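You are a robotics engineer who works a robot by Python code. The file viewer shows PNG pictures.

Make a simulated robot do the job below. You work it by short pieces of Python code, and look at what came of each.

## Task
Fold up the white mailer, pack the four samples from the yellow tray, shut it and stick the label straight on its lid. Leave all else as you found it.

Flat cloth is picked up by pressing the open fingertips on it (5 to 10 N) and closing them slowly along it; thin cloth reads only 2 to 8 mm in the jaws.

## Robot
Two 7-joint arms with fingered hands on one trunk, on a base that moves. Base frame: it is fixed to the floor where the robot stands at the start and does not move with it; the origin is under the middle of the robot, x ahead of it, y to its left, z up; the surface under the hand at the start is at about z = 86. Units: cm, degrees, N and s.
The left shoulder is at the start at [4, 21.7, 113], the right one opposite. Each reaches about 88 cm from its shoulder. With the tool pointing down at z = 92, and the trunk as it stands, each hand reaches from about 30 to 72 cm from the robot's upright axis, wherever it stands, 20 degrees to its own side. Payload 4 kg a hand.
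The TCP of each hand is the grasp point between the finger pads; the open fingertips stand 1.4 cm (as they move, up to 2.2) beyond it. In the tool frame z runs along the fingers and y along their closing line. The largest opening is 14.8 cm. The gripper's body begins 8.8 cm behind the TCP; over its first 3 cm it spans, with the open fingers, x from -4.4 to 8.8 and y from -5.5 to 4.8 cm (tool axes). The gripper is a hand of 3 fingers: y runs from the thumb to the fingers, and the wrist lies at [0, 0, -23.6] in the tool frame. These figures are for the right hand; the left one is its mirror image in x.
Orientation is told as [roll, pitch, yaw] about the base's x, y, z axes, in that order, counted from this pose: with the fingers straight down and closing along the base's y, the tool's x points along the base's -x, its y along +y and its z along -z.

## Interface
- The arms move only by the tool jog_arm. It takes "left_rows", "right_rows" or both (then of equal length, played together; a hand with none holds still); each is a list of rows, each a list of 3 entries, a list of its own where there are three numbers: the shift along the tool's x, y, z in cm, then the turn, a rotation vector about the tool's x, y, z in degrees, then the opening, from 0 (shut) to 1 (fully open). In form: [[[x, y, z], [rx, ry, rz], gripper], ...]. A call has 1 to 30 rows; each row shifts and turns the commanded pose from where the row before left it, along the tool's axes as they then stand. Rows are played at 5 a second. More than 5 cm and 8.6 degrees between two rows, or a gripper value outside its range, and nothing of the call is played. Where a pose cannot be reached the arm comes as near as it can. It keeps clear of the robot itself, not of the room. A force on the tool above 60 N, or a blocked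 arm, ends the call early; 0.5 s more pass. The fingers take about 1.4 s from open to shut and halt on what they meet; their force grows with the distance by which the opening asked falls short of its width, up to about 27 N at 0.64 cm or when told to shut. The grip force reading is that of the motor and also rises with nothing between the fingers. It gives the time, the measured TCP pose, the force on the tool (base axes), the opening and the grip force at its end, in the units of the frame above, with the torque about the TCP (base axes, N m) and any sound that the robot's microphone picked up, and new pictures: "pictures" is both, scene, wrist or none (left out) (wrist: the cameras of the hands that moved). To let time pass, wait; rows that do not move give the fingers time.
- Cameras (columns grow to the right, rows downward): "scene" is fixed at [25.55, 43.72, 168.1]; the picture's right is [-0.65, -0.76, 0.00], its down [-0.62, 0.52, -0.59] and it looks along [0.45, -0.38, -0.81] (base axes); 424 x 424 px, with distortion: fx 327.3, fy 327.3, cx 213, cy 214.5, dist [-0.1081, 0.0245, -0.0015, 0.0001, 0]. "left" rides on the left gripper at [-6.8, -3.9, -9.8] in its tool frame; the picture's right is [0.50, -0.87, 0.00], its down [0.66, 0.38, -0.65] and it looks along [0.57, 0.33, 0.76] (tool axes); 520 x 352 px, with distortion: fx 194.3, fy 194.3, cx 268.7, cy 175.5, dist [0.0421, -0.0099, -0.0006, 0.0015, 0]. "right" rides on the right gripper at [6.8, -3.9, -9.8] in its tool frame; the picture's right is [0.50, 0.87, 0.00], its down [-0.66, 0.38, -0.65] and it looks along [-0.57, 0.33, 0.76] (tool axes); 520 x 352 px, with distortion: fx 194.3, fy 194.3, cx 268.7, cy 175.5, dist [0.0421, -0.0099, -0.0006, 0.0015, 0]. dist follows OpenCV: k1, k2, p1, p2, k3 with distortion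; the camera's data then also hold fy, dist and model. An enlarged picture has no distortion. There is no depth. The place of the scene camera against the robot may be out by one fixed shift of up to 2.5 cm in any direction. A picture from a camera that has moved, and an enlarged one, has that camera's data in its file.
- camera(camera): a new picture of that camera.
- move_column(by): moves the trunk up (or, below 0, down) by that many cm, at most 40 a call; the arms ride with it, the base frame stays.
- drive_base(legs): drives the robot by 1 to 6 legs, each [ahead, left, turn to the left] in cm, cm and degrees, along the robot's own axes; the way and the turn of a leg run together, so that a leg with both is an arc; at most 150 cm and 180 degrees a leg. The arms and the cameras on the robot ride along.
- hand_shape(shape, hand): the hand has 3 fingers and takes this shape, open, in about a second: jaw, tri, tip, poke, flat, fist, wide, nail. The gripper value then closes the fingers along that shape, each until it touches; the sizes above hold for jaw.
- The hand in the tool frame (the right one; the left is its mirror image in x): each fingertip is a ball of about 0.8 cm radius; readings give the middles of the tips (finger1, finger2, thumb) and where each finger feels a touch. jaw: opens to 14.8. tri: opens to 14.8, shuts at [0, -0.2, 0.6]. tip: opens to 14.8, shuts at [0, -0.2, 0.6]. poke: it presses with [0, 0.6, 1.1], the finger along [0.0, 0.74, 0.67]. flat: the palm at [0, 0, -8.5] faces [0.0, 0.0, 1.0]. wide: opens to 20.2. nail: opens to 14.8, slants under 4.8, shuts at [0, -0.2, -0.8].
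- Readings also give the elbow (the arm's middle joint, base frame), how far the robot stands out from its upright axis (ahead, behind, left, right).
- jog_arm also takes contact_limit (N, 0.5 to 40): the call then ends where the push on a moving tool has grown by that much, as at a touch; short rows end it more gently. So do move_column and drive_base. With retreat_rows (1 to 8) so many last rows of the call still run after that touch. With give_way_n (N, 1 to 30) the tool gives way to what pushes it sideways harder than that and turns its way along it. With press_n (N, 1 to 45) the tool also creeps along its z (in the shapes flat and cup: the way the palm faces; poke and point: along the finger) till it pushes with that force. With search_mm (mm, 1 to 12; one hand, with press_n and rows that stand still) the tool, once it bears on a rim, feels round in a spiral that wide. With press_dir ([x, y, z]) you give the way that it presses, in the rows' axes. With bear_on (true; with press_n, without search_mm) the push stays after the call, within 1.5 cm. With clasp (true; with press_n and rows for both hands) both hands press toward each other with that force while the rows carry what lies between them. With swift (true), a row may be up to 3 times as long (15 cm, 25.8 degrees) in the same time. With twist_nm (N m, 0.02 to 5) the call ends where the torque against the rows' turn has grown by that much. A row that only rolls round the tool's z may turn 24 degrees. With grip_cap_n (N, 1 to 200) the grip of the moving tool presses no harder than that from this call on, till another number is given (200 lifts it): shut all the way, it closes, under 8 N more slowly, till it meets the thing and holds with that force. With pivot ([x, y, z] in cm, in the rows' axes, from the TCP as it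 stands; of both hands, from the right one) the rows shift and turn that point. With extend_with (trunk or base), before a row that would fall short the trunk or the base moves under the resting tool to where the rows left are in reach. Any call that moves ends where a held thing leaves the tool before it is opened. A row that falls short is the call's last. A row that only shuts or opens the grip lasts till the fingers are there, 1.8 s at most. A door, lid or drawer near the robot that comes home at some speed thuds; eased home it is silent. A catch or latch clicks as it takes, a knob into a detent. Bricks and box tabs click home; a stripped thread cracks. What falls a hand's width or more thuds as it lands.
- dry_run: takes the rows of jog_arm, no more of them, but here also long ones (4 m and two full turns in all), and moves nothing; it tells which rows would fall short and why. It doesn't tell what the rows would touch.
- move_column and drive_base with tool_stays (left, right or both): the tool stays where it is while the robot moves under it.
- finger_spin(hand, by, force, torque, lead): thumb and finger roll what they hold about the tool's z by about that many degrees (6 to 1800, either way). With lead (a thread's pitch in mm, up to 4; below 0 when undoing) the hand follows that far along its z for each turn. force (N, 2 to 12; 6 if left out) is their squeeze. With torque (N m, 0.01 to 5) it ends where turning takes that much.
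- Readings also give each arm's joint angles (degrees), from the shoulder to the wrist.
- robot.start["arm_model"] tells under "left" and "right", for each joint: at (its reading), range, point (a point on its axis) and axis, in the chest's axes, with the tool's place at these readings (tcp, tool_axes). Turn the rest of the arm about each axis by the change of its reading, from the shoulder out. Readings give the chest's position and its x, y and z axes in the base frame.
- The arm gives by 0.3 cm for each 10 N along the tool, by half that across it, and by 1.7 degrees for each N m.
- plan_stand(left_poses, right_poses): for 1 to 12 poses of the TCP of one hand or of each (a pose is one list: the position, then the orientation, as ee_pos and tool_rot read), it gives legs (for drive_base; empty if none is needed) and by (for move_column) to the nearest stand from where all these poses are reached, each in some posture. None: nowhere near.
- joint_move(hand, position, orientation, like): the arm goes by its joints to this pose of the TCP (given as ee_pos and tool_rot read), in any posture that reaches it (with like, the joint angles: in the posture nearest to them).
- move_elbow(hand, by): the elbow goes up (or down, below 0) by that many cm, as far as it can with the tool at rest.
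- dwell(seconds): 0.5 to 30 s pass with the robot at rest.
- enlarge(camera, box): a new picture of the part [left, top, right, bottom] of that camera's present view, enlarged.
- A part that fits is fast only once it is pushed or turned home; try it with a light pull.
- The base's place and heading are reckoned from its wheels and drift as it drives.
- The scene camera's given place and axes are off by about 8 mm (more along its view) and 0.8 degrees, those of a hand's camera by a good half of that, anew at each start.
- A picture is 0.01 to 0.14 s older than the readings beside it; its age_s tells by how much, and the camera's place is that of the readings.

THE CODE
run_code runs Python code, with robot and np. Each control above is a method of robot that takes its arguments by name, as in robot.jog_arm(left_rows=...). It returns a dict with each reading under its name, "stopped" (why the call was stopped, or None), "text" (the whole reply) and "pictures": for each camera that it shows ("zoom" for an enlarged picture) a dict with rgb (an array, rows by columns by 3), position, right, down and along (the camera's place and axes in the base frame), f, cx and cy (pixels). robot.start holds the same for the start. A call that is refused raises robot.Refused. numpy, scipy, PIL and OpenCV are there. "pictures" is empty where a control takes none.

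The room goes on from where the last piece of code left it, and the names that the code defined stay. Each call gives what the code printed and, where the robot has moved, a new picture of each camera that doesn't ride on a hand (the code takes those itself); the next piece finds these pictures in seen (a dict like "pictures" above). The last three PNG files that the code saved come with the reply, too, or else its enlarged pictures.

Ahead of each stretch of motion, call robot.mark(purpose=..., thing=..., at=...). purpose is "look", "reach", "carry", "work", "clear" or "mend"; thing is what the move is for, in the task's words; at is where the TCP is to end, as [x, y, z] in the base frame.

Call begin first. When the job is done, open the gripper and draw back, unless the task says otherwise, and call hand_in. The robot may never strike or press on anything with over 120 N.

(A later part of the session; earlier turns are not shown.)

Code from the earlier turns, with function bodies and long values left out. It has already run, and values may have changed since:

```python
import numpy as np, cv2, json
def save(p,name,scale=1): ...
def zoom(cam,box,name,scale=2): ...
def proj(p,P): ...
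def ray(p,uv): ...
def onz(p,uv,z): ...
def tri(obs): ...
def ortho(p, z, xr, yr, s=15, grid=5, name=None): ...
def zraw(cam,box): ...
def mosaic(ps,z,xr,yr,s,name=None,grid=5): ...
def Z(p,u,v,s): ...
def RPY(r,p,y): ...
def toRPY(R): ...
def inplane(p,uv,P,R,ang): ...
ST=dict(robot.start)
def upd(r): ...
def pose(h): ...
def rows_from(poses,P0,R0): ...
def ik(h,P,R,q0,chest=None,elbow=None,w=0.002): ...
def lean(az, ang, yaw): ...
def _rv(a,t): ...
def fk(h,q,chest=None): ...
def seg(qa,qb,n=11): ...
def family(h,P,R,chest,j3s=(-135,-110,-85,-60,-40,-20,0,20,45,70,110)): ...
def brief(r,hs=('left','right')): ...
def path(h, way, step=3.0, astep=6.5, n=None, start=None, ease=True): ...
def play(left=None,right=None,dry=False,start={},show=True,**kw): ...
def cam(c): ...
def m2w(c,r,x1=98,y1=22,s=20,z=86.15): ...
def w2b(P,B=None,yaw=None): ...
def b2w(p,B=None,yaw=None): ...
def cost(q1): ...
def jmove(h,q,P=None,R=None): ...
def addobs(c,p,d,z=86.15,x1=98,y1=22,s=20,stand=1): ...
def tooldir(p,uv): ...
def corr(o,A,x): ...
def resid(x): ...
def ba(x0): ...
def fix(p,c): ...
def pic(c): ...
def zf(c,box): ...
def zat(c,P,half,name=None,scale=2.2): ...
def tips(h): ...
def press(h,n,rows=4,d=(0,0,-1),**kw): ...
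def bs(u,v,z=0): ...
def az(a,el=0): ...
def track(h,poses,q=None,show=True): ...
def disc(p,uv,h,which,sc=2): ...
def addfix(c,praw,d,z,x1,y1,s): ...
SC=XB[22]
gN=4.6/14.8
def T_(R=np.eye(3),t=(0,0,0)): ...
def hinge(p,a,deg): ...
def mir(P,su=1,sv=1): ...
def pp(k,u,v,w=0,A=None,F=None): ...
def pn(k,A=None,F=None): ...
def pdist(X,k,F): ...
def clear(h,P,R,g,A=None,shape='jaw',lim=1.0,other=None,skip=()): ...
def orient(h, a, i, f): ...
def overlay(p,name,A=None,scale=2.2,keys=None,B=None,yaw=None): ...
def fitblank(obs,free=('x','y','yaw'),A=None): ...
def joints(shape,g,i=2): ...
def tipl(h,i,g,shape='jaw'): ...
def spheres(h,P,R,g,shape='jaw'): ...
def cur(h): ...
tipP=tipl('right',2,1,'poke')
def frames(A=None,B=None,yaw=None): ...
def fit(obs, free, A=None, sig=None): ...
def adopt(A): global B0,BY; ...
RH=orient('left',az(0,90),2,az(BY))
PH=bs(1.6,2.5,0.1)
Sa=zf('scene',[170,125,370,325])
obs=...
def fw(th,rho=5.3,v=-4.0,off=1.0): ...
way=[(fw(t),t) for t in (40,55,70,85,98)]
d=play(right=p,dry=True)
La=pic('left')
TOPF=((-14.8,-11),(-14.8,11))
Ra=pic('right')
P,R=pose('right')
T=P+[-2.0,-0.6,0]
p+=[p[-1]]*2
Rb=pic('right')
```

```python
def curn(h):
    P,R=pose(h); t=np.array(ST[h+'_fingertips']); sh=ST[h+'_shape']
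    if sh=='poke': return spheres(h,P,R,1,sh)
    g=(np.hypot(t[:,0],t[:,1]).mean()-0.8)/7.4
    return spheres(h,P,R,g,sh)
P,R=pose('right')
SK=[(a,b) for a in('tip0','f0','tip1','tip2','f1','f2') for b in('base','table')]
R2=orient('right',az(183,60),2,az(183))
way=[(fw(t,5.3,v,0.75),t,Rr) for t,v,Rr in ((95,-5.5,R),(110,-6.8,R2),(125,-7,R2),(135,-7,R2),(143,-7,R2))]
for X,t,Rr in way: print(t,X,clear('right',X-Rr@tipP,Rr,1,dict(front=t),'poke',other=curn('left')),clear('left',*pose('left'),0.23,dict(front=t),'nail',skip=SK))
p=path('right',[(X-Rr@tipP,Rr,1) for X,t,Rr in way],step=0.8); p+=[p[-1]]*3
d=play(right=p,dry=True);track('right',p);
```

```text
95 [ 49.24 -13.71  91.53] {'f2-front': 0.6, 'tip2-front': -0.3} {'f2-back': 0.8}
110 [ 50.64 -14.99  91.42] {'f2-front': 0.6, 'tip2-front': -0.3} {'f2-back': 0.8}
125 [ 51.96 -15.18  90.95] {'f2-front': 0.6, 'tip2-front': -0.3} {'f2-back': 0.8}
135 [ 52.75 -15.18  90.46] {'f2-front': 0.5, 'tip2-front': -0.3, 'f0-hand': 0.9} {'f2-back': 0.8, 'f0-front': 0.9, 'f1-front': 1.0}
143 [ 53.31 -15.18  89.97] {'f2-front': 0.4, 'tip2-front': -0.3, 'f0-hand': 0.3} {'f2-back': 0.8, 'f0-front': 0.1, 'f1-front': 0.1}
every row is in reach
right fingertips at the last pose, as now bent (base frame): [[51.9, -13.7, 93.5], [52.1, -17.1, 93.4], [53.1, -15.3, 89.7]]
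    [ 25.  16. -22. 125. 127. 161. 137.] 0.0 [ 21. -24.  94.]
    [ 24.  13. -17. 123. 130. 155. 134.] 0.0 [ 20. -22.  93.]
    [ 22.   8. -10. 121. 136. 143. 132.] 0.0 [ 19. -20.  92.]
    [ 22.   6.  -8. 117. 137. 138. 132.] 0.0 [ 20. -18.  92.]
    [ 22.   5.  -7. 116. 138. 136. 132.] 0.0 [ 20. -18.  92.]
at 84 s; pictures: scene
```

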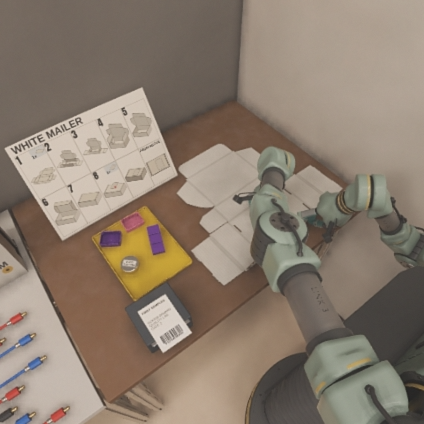

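```python
way=[(fw(t,5.3,v,0.75),t,Rr) for t,v,Rr in ((95,-5.5,R),(110,-7,R2),(125,-7.3,R2),(140,-7.3,R2))]
p=path('right',[(X-Rr@tipP,Rr,1) for X,t,Rr in way],step=0.6); p+=[p[-1]]*3
robot.mark(purpose='work',thing='white mailer (front wall)',at=p[-1][0].round(1).tolist())
r=play(right=p,contact_limit=12); print(tips('right')[2])
Ra=pic('right'); La=pic('left'); Sa=zf('scene',[170,125,370,325])
overlay(Sa,'a.png',dict(front=140),scale=2.6); overlay(Ra,'b.png',dict(front=140),keys=['front','feR']); overlay(La,'c.png',dict(front=140),keys=['front','feR'])
```

```text
t 88.1 stopped: None
  right [52.19, -15.62, 90.63] [30.1, -0.1, -87.5] F [-7.0, -0.2, 3.6] gap 0.01 grip 0.0 q [21.8, 6.5, -7.7, 118.7, 135.7, 140.0, 130.7] elbow [20.02, -18.42, 91.86]
  > left_mean force: [4.14, -0.5, 24.5]
  > left_still pressing with: 25
  > left_touch: [[-2.02, 1.22, -0.57], [2.03, 1.12, -0.46], [-0.05, -2.64, -0.4]]
  > right_mean force: [-7.98, 0.05, 4.74]
  > right_touch: [-, -, [-0.45, 0.2, 1.44]]
  > right joints allow a turn about the tool's z of: [60.0, -340.0]
  > stops so far: 1
[ 52.56 -15.65  90.12]
at 88 s; pictures: scene, a.png, b.png, c.png
```

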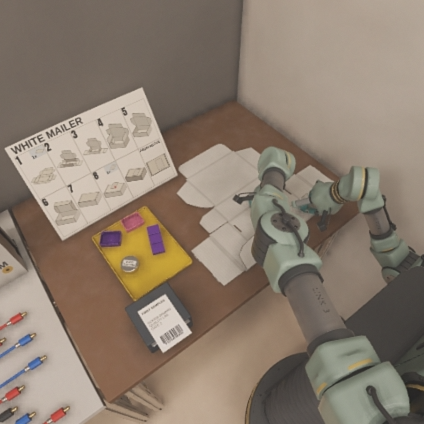

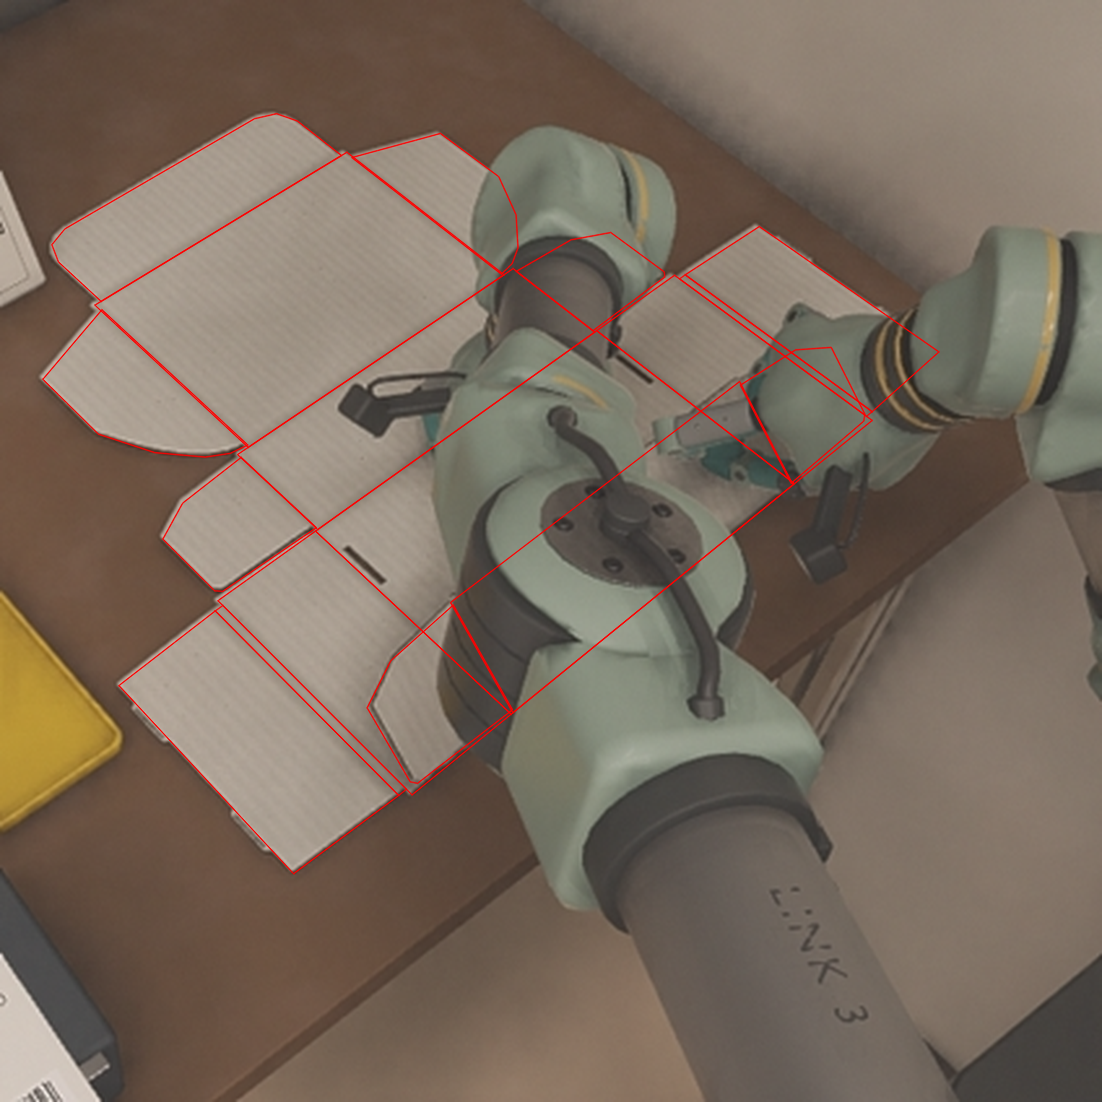

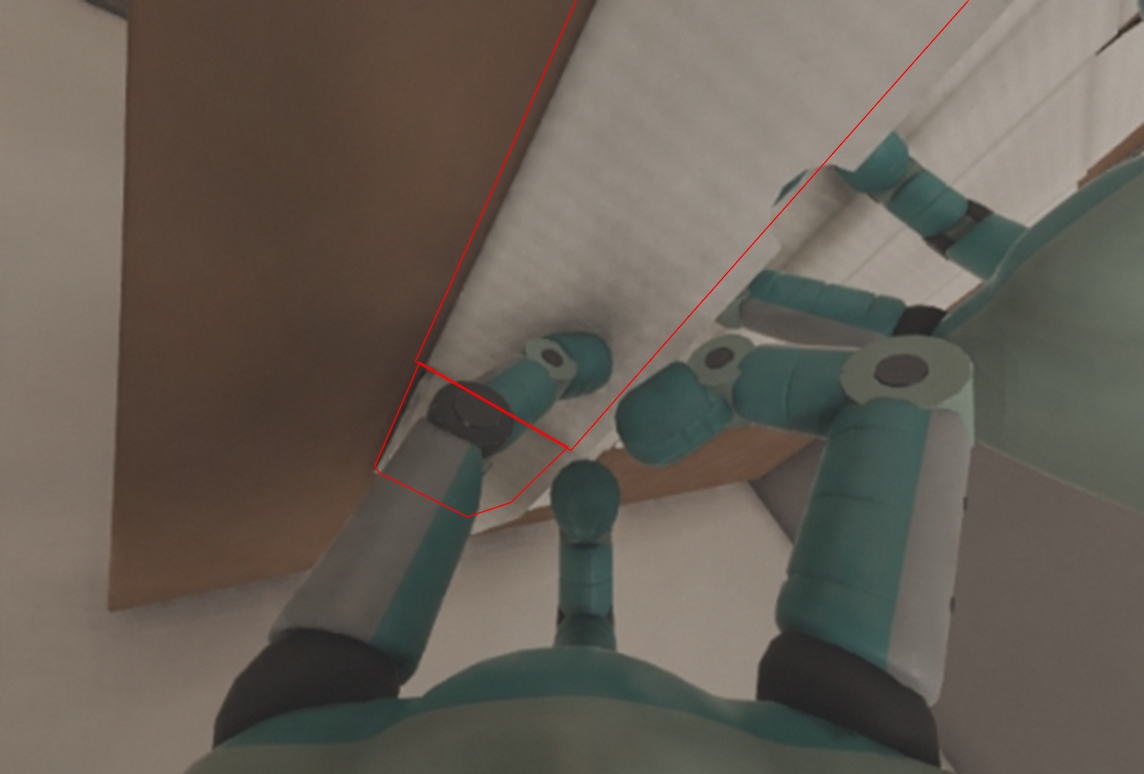

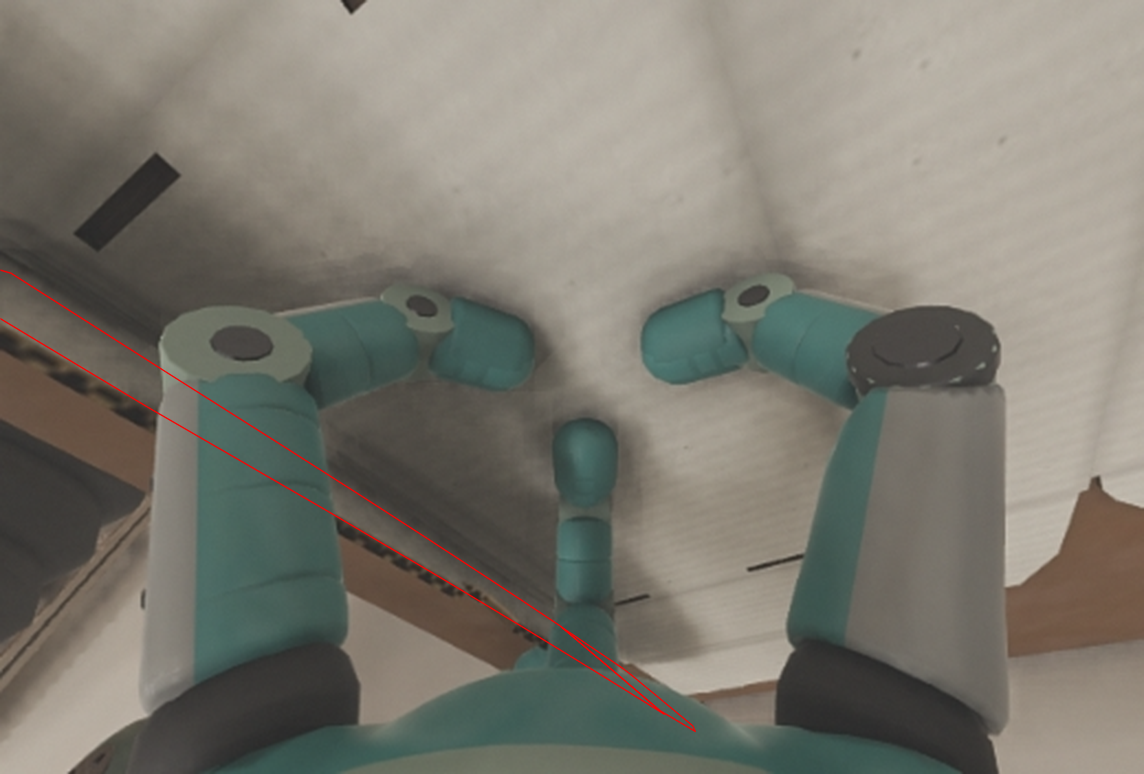

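```python
P,R=pose('right')
R3=orient('right',az(195,58),2,az(200))
way=[(fw(125,5.3,-7.6,1.0),R),(fw(105,5.2,-8.5,1.1),R),(fw(85,5.0,-11,1.3),R3),(fw(72,4.7,-16.8,1.3),R3)]
p=path('right',[(X-Rr@tipP,Rr,1) for X,Rr in way],step=1.3); d=play(right=p,dry=True); track('right',p)
print(clear('right',*p[-1],dict(front=85),'poke',lim=3))
if 'every row' in d['text']:
    robot.mark(purpose='reach',thing='white mailer (right front ear)',at=p[-1][0].round(1).tolist())
    r=play(right=p); print(tips('right')[2])
    Ra=pic('right'); La=pic('left'); Sa=zf('scene',[170,125,370,325])
    overlay(Sa,'a.png',dict(front=85),scale=2.6); overlay(Ra,'b.png',dict(front=85),keys=['front','feR']); overlay(La,'c.png',dict(front=85),keys=['front','feR'])
```

```text
every row is in reach
right fingertips at the last pose, as now bent (base frame): [[45.2, -23.7, 93.4], [46.5, -26.8, 93.5], [47.1, -25.0, 89.7]]
    [ 22.   7.  -8. 119. 136. 141. 131.] 0.0 [ 20. -19.  92.]
    [ 20.  11.  -8. 124. 136. 146. 130.] 0.0 [ 18. -21.  92.]
    [ 15.  15.   1. 126. 153. 139. 115.] 0.0 [ 15. -24.  92.]
    [ 14.  16.   6. 125. 158. 137. 112.] 0.0 [ 14. -25.  92.]
    [ 13.  18.  10. 123. 161. 136. 110.] 0.0 [ 14. -26.  92.]
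{'f0-feR': 2.6, 'f1-feR': 2.2, 'tip1-feR': 2.5, 'f2-feR': 2.1, 'tip2-feR': 1.2}
t 91.9 stopped: None
  right [46.72, -25.12, 90.15] [31.8, -3.0, -69.5] F [-0.5, -0.1, -1.4] gap 0.01 grip 0.0 q [13.8, 14.2, 13.2, 123.0, 155.5, 140.2, 102.5] elbow [14.78, -23.8, 91.4]
  > left_still pressing with: 25
  > left_touch: [[-2.01, 1.22, -0.53], [1.99, 1.18, -0.53], [0.0, -2.72, -0.4]]
  > right joints allow a turn about the tool's z of: [120.0, -280.0]
  > stops so far: 1
[ 47.02 -25.05  89.64]
at 92 s; pictures: scene, a.png, b.png, c.png
```

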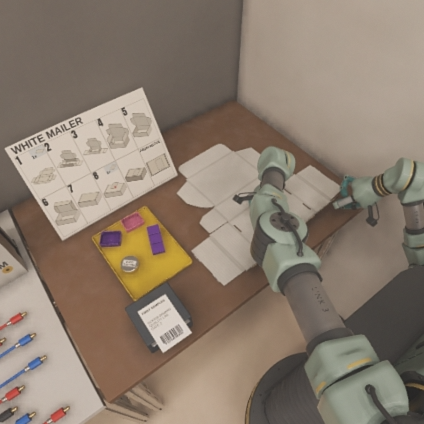

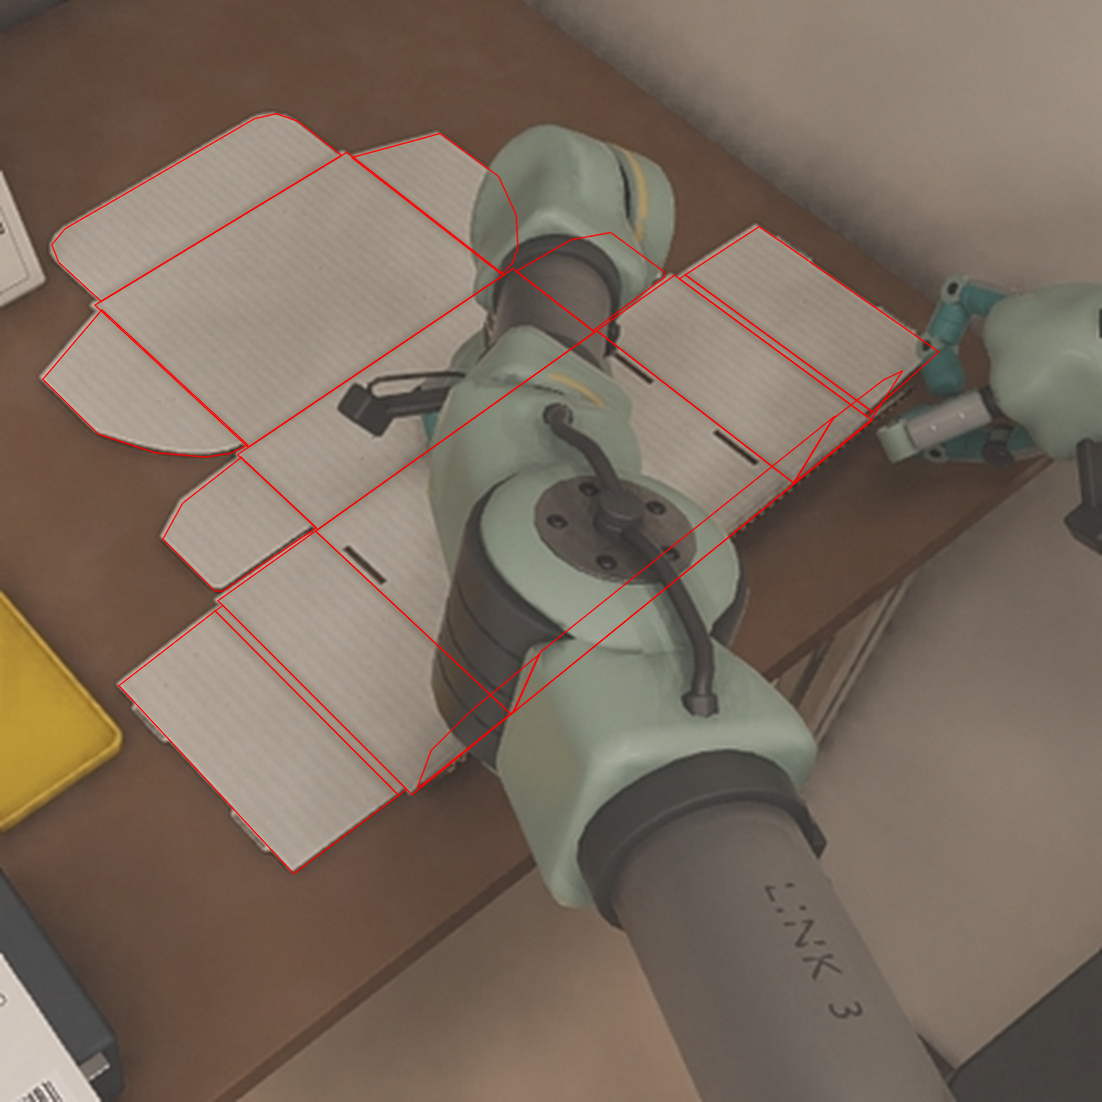

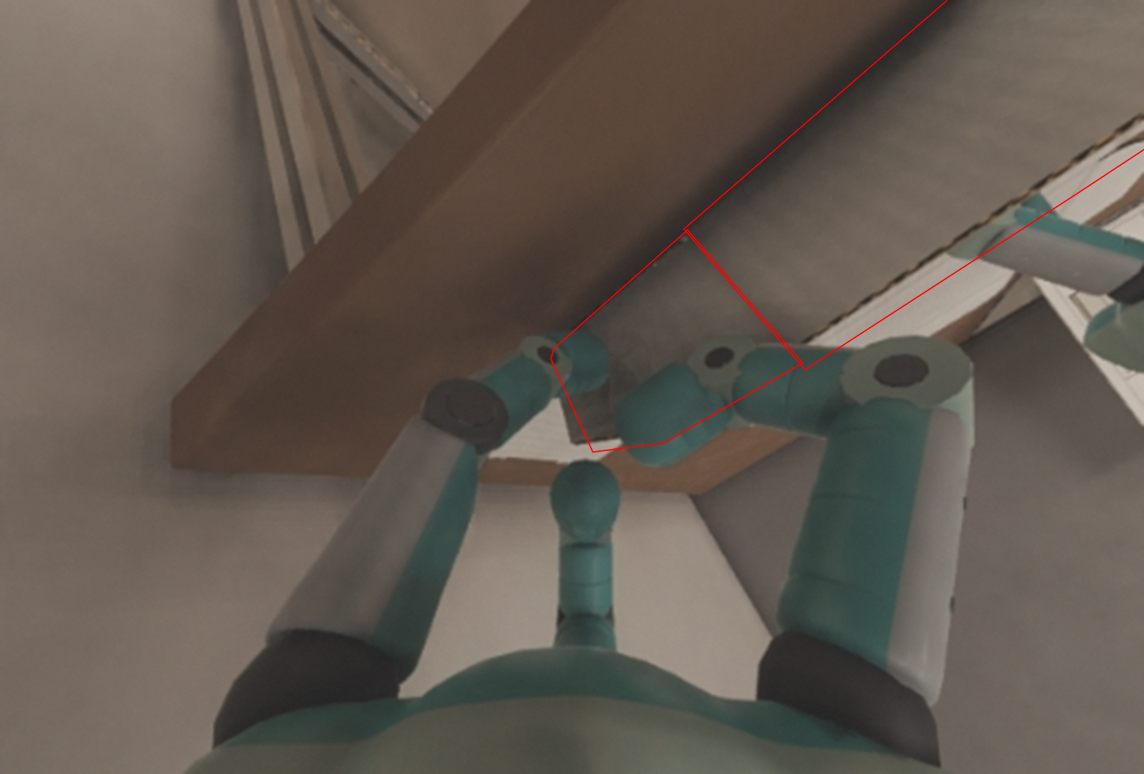

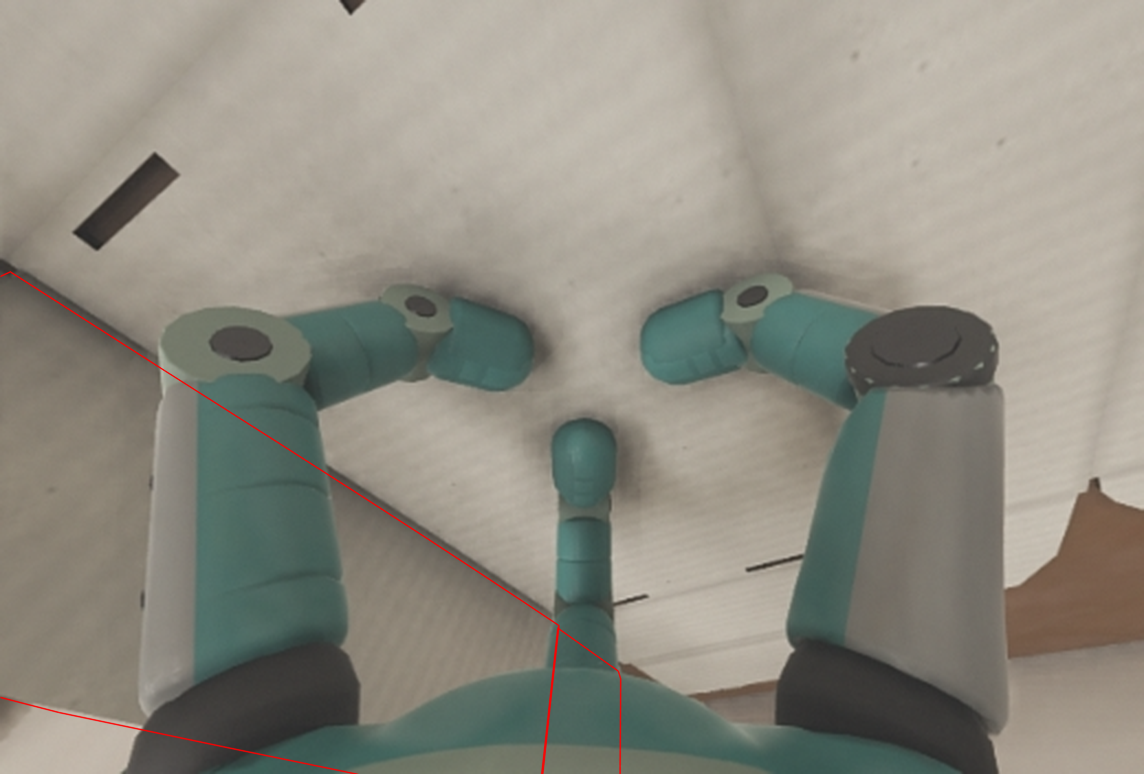

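```python
A=fit([(Ra,2.2,'front',TOPF,(1143,120)),(Ra,2.2,'front',TOPF,(810,342)),(Ra,2.2,'feR',(-13.03,-18.82),(573,444)),(Sa,2.6,'front',TOPF,(760,521)),(Sa,2.6,'front',TOPF,(810,474))],['front'],dict(front=72))
adopt({'front':A['front']})
def ear(k,e,s=5.4,hh=4.5,off=0.95,A=None):
    su=-1 if k[0]=='f' else 1; sv=1 if k[-1]=='L' else -1
    return pp(k,su*(7.8+hh),sv*(11.6+s),-off,{**(A or {}),k:e})
way=[]
for e,fr,laz,lel,taz in ((0,74,195,58,200),(20,82,195,58,205),(45,84,198,58,215),(70,80,200,60,235),(95,73,203,62,258),(115,68,205,64,275),(132,65,205,66,290)):
    Rr=orient('right',az(laz,lel),2,az(taz)); X=ear('feR',e,A=dict(front=fr)); way.append((X-Rr@tipP,Rr,1))
    print(e,X,clear('right',*way[-1],dict(front=fr,feR=e),'poke',other=curn('left')))
p=path('right',way,step=1.0,astep=6); print(len(p)); track('right',p); d=play(right=p,dry=True)
```

```text
{'front': (71.81, 0.5)} max err 0.26
B0 [57.23 -8.24 86.18] yaw 0.2
0 [ 47.42 -25.09  90.2 ] {'f2-feR': 0.7, 'tip2-feR': -0.1}
20 [ 49.86 -25.09  90.72] {'f0-feR': 0.6, 'f2-feR': 0.8, 'tip2-feR': -0.1}
45 [ 52.18 -24.18  90.93] {'f0-front': 0.6, 'f0-feR': -0.0, 'tip0-feR': 1.0, 'f2-feR': 0.7, 'tip2-feR': -0.1}
70 [ 53.4  -22.45  91.38] {'f0-front': 0.6, 'f0-feR': -0.1, 'tip0-feR': 0.5, 'f2-feR': 0.7, 'tip2-feR': -0.1}
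95 [ 53.41 -20.21  92.02] {'f0-front': 0.7, 'f0-feR': 0.1, 'tip0-feR': 0.4, 'f2-feR': 0.6, 'tip2-feR': -0.1}
115 [ 52.73 -18.33  92.27] {'f0-front': 0.8, 'f0-feR': 0.4, 'tip0-feR': 0.5, 'f2-feR': 0.6, 'tip2-feR': -0.1}
132 [ 51.83 -16.86  92.16] {'f0-front': 0.5, 'f0-feR': 0.5, 'tip0-feR': 0.6, 'f2-feR': 0.6, 'tip2-feR': -0.1}
22
    [ 15.  14.  13. 122. 155. 140. 102.] 0.0 [ 15. -24.  92.]
    [ 20.  15.  10. 115. 158. 136.  97.] 0.0 [ 17. -25.  93.]
    [ 25.  19.   0. 110. 164. 132.  81.] 0.0 [ 20. -27.  95.]
    [ 28.  20.  -7. 110. 164. 137.  56.] 0.0 [ 22. -28.  96.]
    [ 30.  22. -14. 112. 164. 140.  40.] 0.0 [ 22. -29.  97.]
every row is in reach
right fingertips at the last pose, as now bent (base frame): [[48.8, -17.5, 94.9], [51.7, -16.4, 96.2], [52.0, -17.3, 92.0]]
at 92 s; pictures: scene
```

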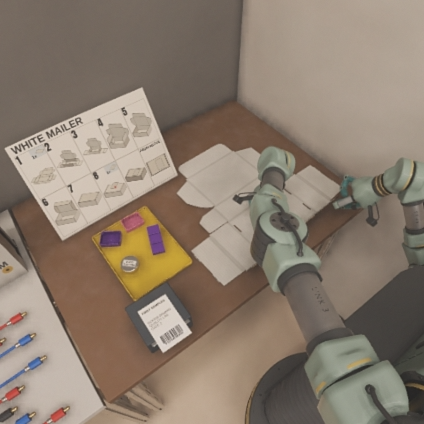

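```python
way=[]
for e,fr,laz,lel,taz in ((0,74,195,58,200),(20,82,195,58,205),(45,84,197,58,218),(70,80,198,60,238),(95,73,200,62,260),(115,68,200,64,276),(132,65,200,66,290)):
    Rr=orient('right',az(laz,lel),2,az(taz)); X=ear('feR',e,hh=4.7,off=0.9,A=dict(front=fr)); way.append((X-Rr@tipP,Rr,1))
p=path('right',way,step=0.9,astep=5.5); p+=[p[-1]]*3
robot.mark(purpose='work',thing='white mailer (right front ear)',at=p[-1][0].round(1).tolist())
r=play(right=p,contact_limit=10); print(tips('right')[2])
Ra=pic('right'); La=pic('left'); Sa=zf('scene',[240,170,360,290]); A=dict(front=65,feR=132)
overlay(Sa,'a.png',A,scale=2.6,keys=['front','feR']); overlay(Ra,'b.png',A,keys=['front','feR']); overlay(La,'c.png',A,keys=['front','feR'])
```

```text
t 98.5 stopped: None
  right [51.7, -17.35, 92.7] [-0.1, -23.8, 19.9] F [0.8, -1.3, -0.5] gap 0.01 grip 0.1 q [29.7, 21.6, -14.2, 115.1, 157.5, 144.7, 36.4] elbow [22.36, -27.95, 96.48]
  > left_mean force: [2.5, 0.98, 25.72]
  > left_still pressing with: 25
  > left_touch: [[-2.0, 1.26, -0.51], [2.07, 1.22, -0.55], [0.02, -2.71, -0.36]]
  > right_mean force: [0.13, -0.88, 0.0]
  > right_touch: [-, -, [0.32, 0.75, 0.74]]
  > right joints allow a turn about the tool's z of: [160.0, -210.0]
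  > stops so far: 1
[ 51.94 -17.27  92.16]
at 98 s; pictures: scene, a.png, b.png, c.png
```

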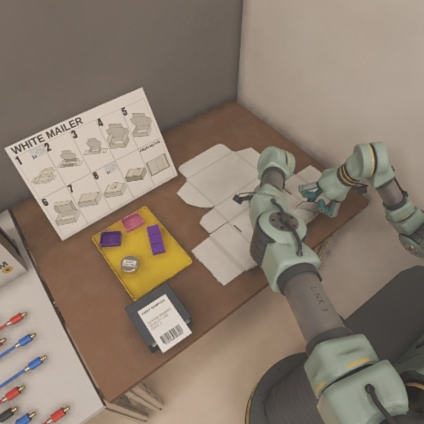

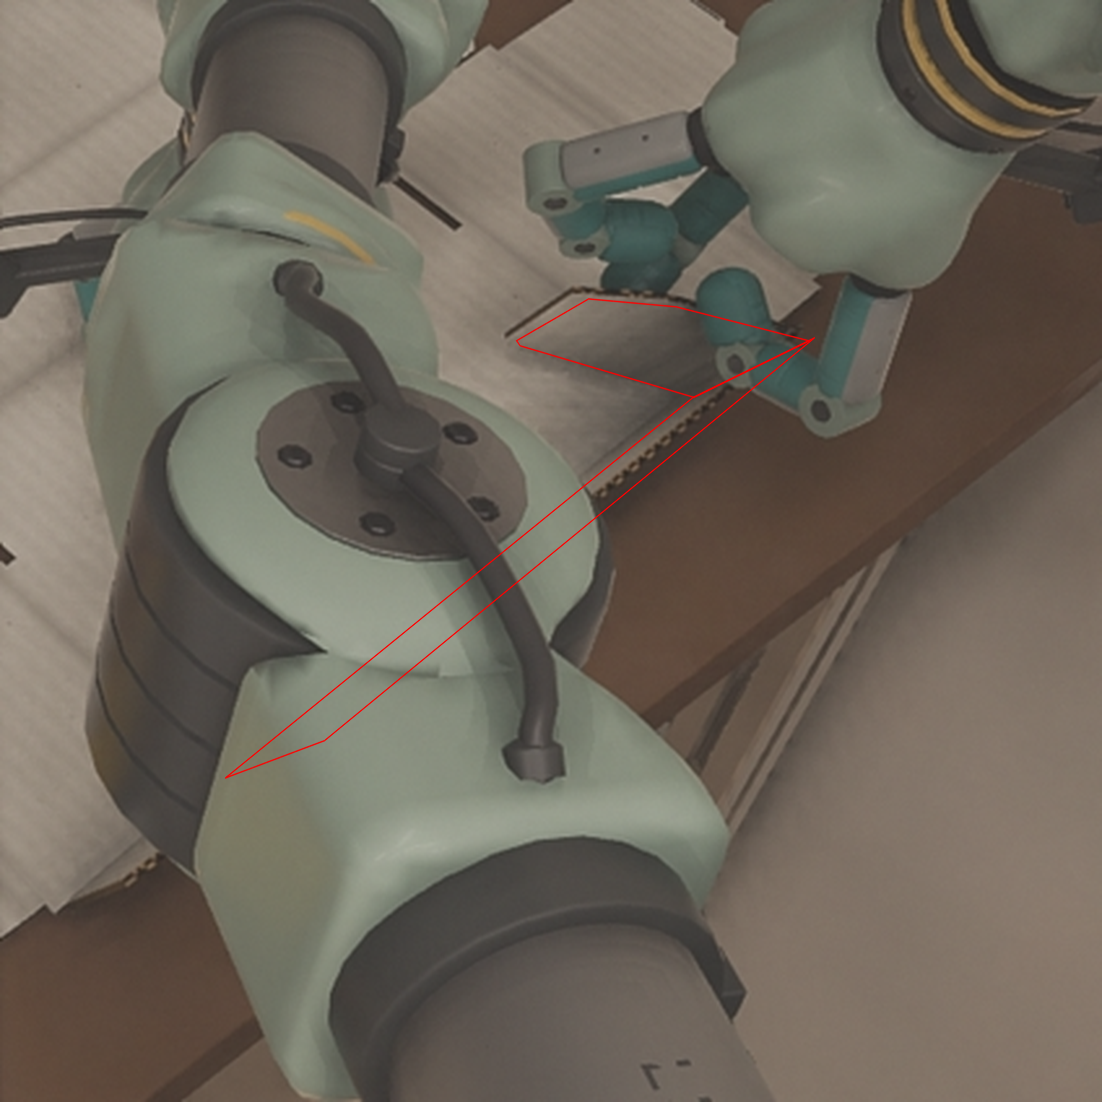

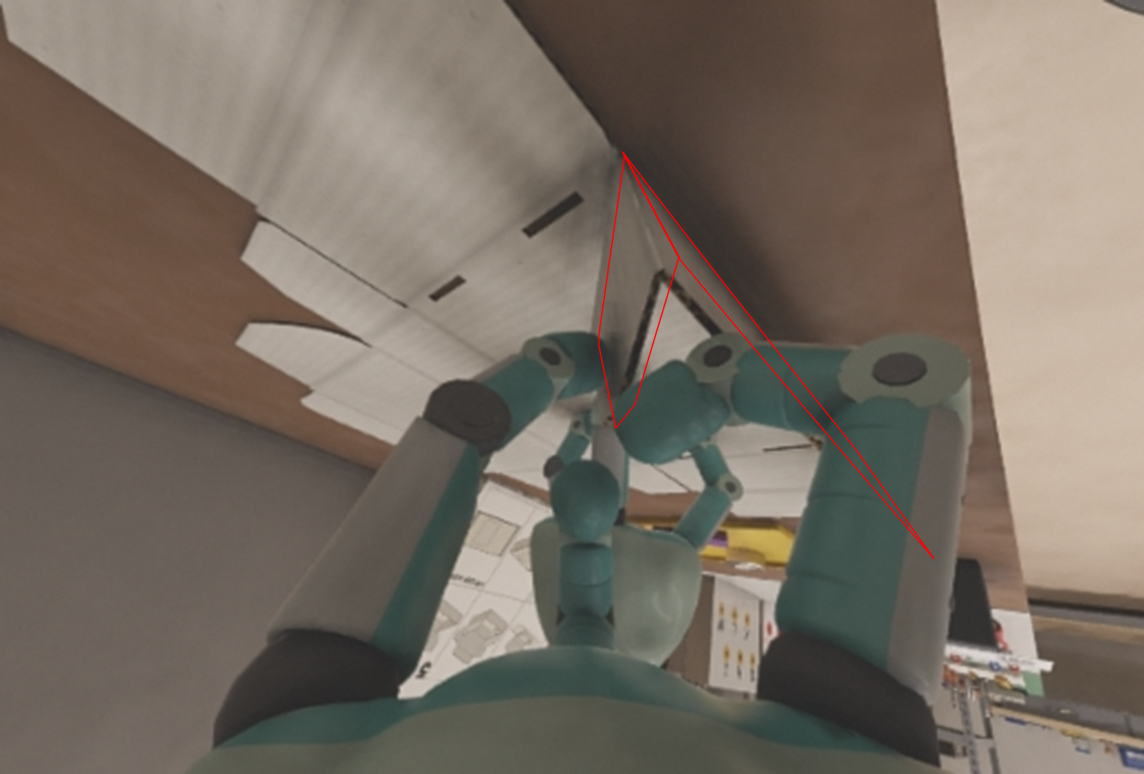

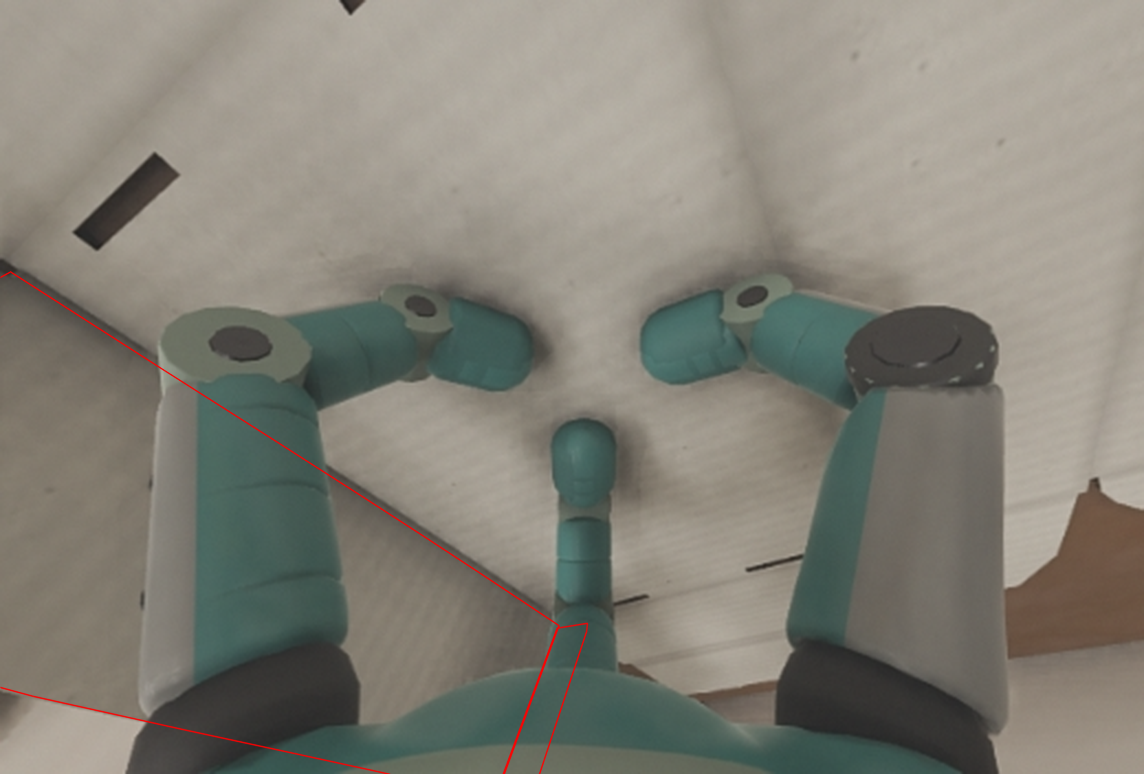

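```python
P,R=pose('right')
X1=ear('feR',150,hh=4.6,off=0.85,A=dict(front=68))
robot.mark(purpose='work',thing='white mailer (right front ear)',at=(X1-R@tipP).round(1).tolist())
p=path('right',[(X1-R@tipP,R,1)],step=0.6); p+=[p[-1]]*2
r=play(right=p,contact_limit=8); Sa=zf('scene',[240,170,360,290]); overlay(Sa,'a.png',dict(front=68,feR=145),scale=2.6,keys=['front','feR'])
dW=(pp('front',-12,0)-pp('front',-8,0));dW/=np.linalg.norm(dW); nW=pn('front')
RG=orient('right',dW*np.cos(np.radians(5))-nW*np.sin(np.radians(5)),0,-nW)
PG=pp('front',-7.8-4.2,0,-0.12)+0.6*dW+0.3*nW
way=[(ear('feR',125,hh=5.6,A=dict(front=70))-R@tipP,R,1),(ear('feR',105,hh=8.3,A=dict(front=72))-R@tipP,R,1),(PG+6*dW+[0,-3,0.5],RG,1),(PG+6*dW,RG,1)]
p=path('right',way,step=1.6); d=play(right=p,dry=True); track('right',p)
print(clear('right',*p[-1][:2],1.0,dict(feR=75),'jaw',other=curn('left'),lim=3))
if 'every row' in d['text']:
    robot.mark(purpose='reach',thing='white mailer (front wall)',at=PG.round(1).tolist())
    r=play(right=p)
    Ra=pic('right'); Sa=zf('scene',[220,170,360,310]); A=dict(feR=75)
    overlay(Sa,'b.png',A,scale=2.6,keys=['front','feR']); overlay(Ra,'c.png',A,keys=['front','feR'])
```

```text
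t 100.0 stopped: None
  right [50.99, -15.93, 92.3] [-0.1, -23.8, 19.9] F [-0.1, -0.4, 0.2] gap 0.01 grip 0.2 q [28.6, 20.6, -15.6, 116.9, 155.8, 145.2, 37.6] elbow [22.08, -27.02, 96.03]
  > left_mean force: [2.43, 0.7, 26.25]
  > left_still pressing with: 25
  > left_touch: [[-2.02, 1.18, -0.58], [1.98, 1.24, -0.48], [-0.04, -2.72, -0.4]]
  > right_mean force: [0.14, -0.87, 0.61]
  > right_touch: [[3.84, 2.15, -1.79], -, [0.49, 0.43, 0.64]]
  > right joints allow a turn about the tool's z of: [160.0, -220.0]
  > stops so far: 1
every row is in reach
right fingertips at the last pose, as now bent (base frame): [[43.2, -8.3, 98.5], [45.9, -6.6, 99.6], [46.5, -8.4, 95.8]]
    [ 30.  20. -15. 114. 157. 144.  37.] 0.0 [ 22. -27.  96.]
    [ 33.  23. -14. 113. 159. 146.  35.] 0.0 [ 23. -29.  98.]
    [ 36.  28. -20. 119. 158. 152.  36.] 0.0 [ 24. -31. 100.]
    [ 42.  29. -40. 129. 150. 161.  43.] 0.0 [ 26. -32. 102.]
    [ 45.  25. -47. 129. 146. 163.  46.] 0.0 [ 28. -29. 102.]
{}
t 103.8 stopped: None
  right [46.41, -8.24, 96.3] [-12.2, -20.2, 32.1] F [-0.5, 0.5, -0.6] gap 0.01 grip 0.0 q [44.6, 25.6, -47.1, 130.1, 143.9, 165.4, 44.9] elbow [27.77, -29.27, 102.14]
  > left_still pressing with: 25
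  > left_touch: [[-1.99, 1.23, -0.47], [2.02, 1.25, -0.51], [0.04, -2.63, -0.38]]
  > right joints allow a turn about the tool's z of: [120.0, -240.0]
  > stops so far: 1
at 104 s; pictures: scene, a.png, b.png, c.png
```

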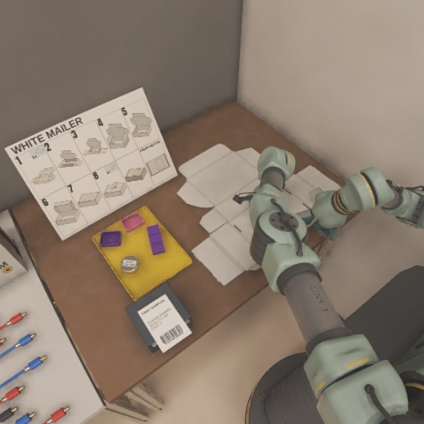

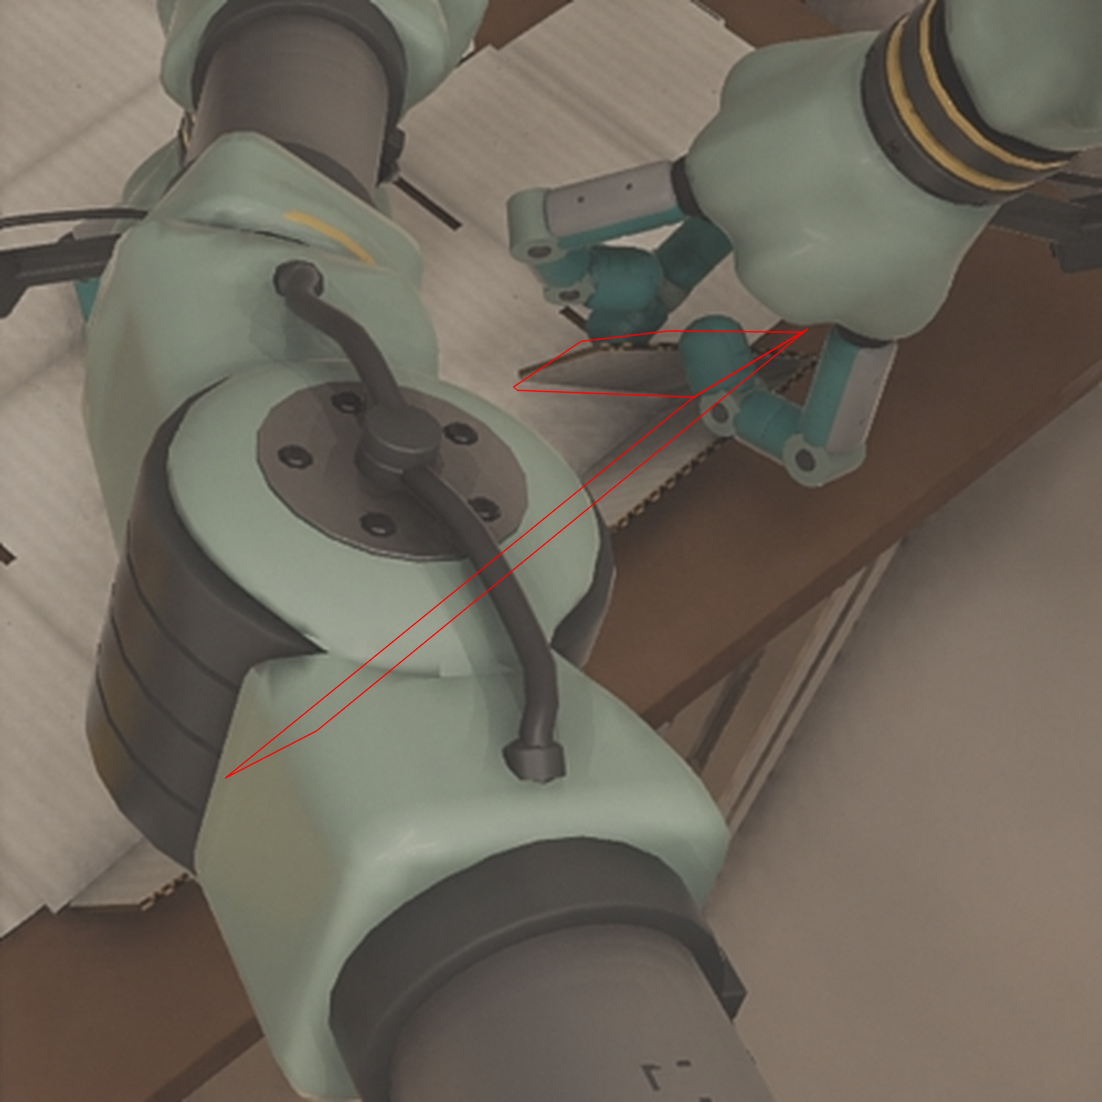

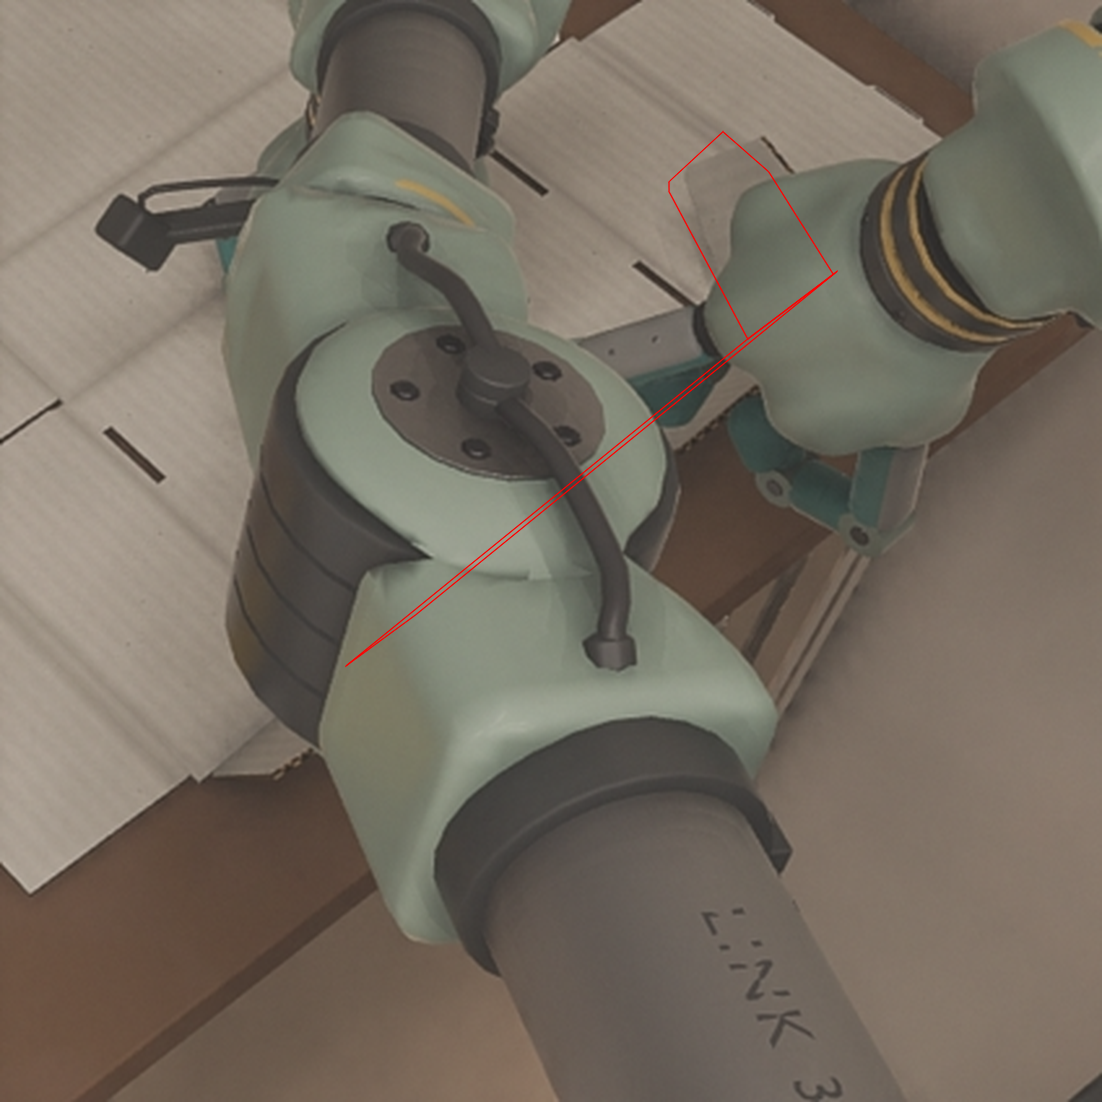

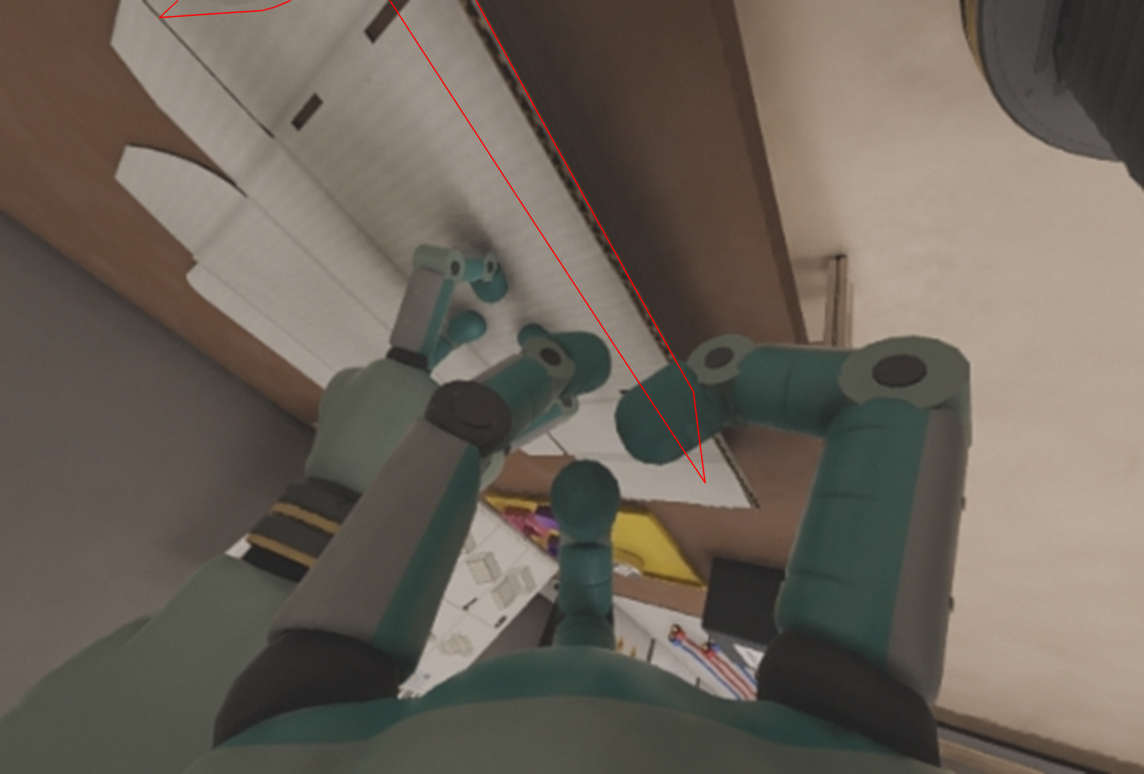

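```python
Sb=zat('scene',pp('feR',-11,-16,A=dict(feR=60)),30,'z1.png',2.4)
A=fit([(Ra,2.2,'front',TOPF,(463,3)),(Ra,2.2,'front',TOPF,(665,358)),(Ra,2.2,'feL',(-13.03,18.82),(750,507)),(Sa,2.6,'feR',(-13.03,-18.82),(763,138)),(Sa,2.6,'feR',(-8.42,-18.82),(686,172)),(Sa,2.6,'feL',(-13.03,18.82),(275,775))],['front','feR','feL'],dict(feR=60))
overlay(Sb,'a.png',A,scale=2.4,keys=['front','feR'])
```

```text
{'front': (59.53, 0.5), 'feR': (75.31, 0.9), 'feL': (0.57, 0.7)} max err 0.46
at 104 s; pictures: z1.png, a.png
```

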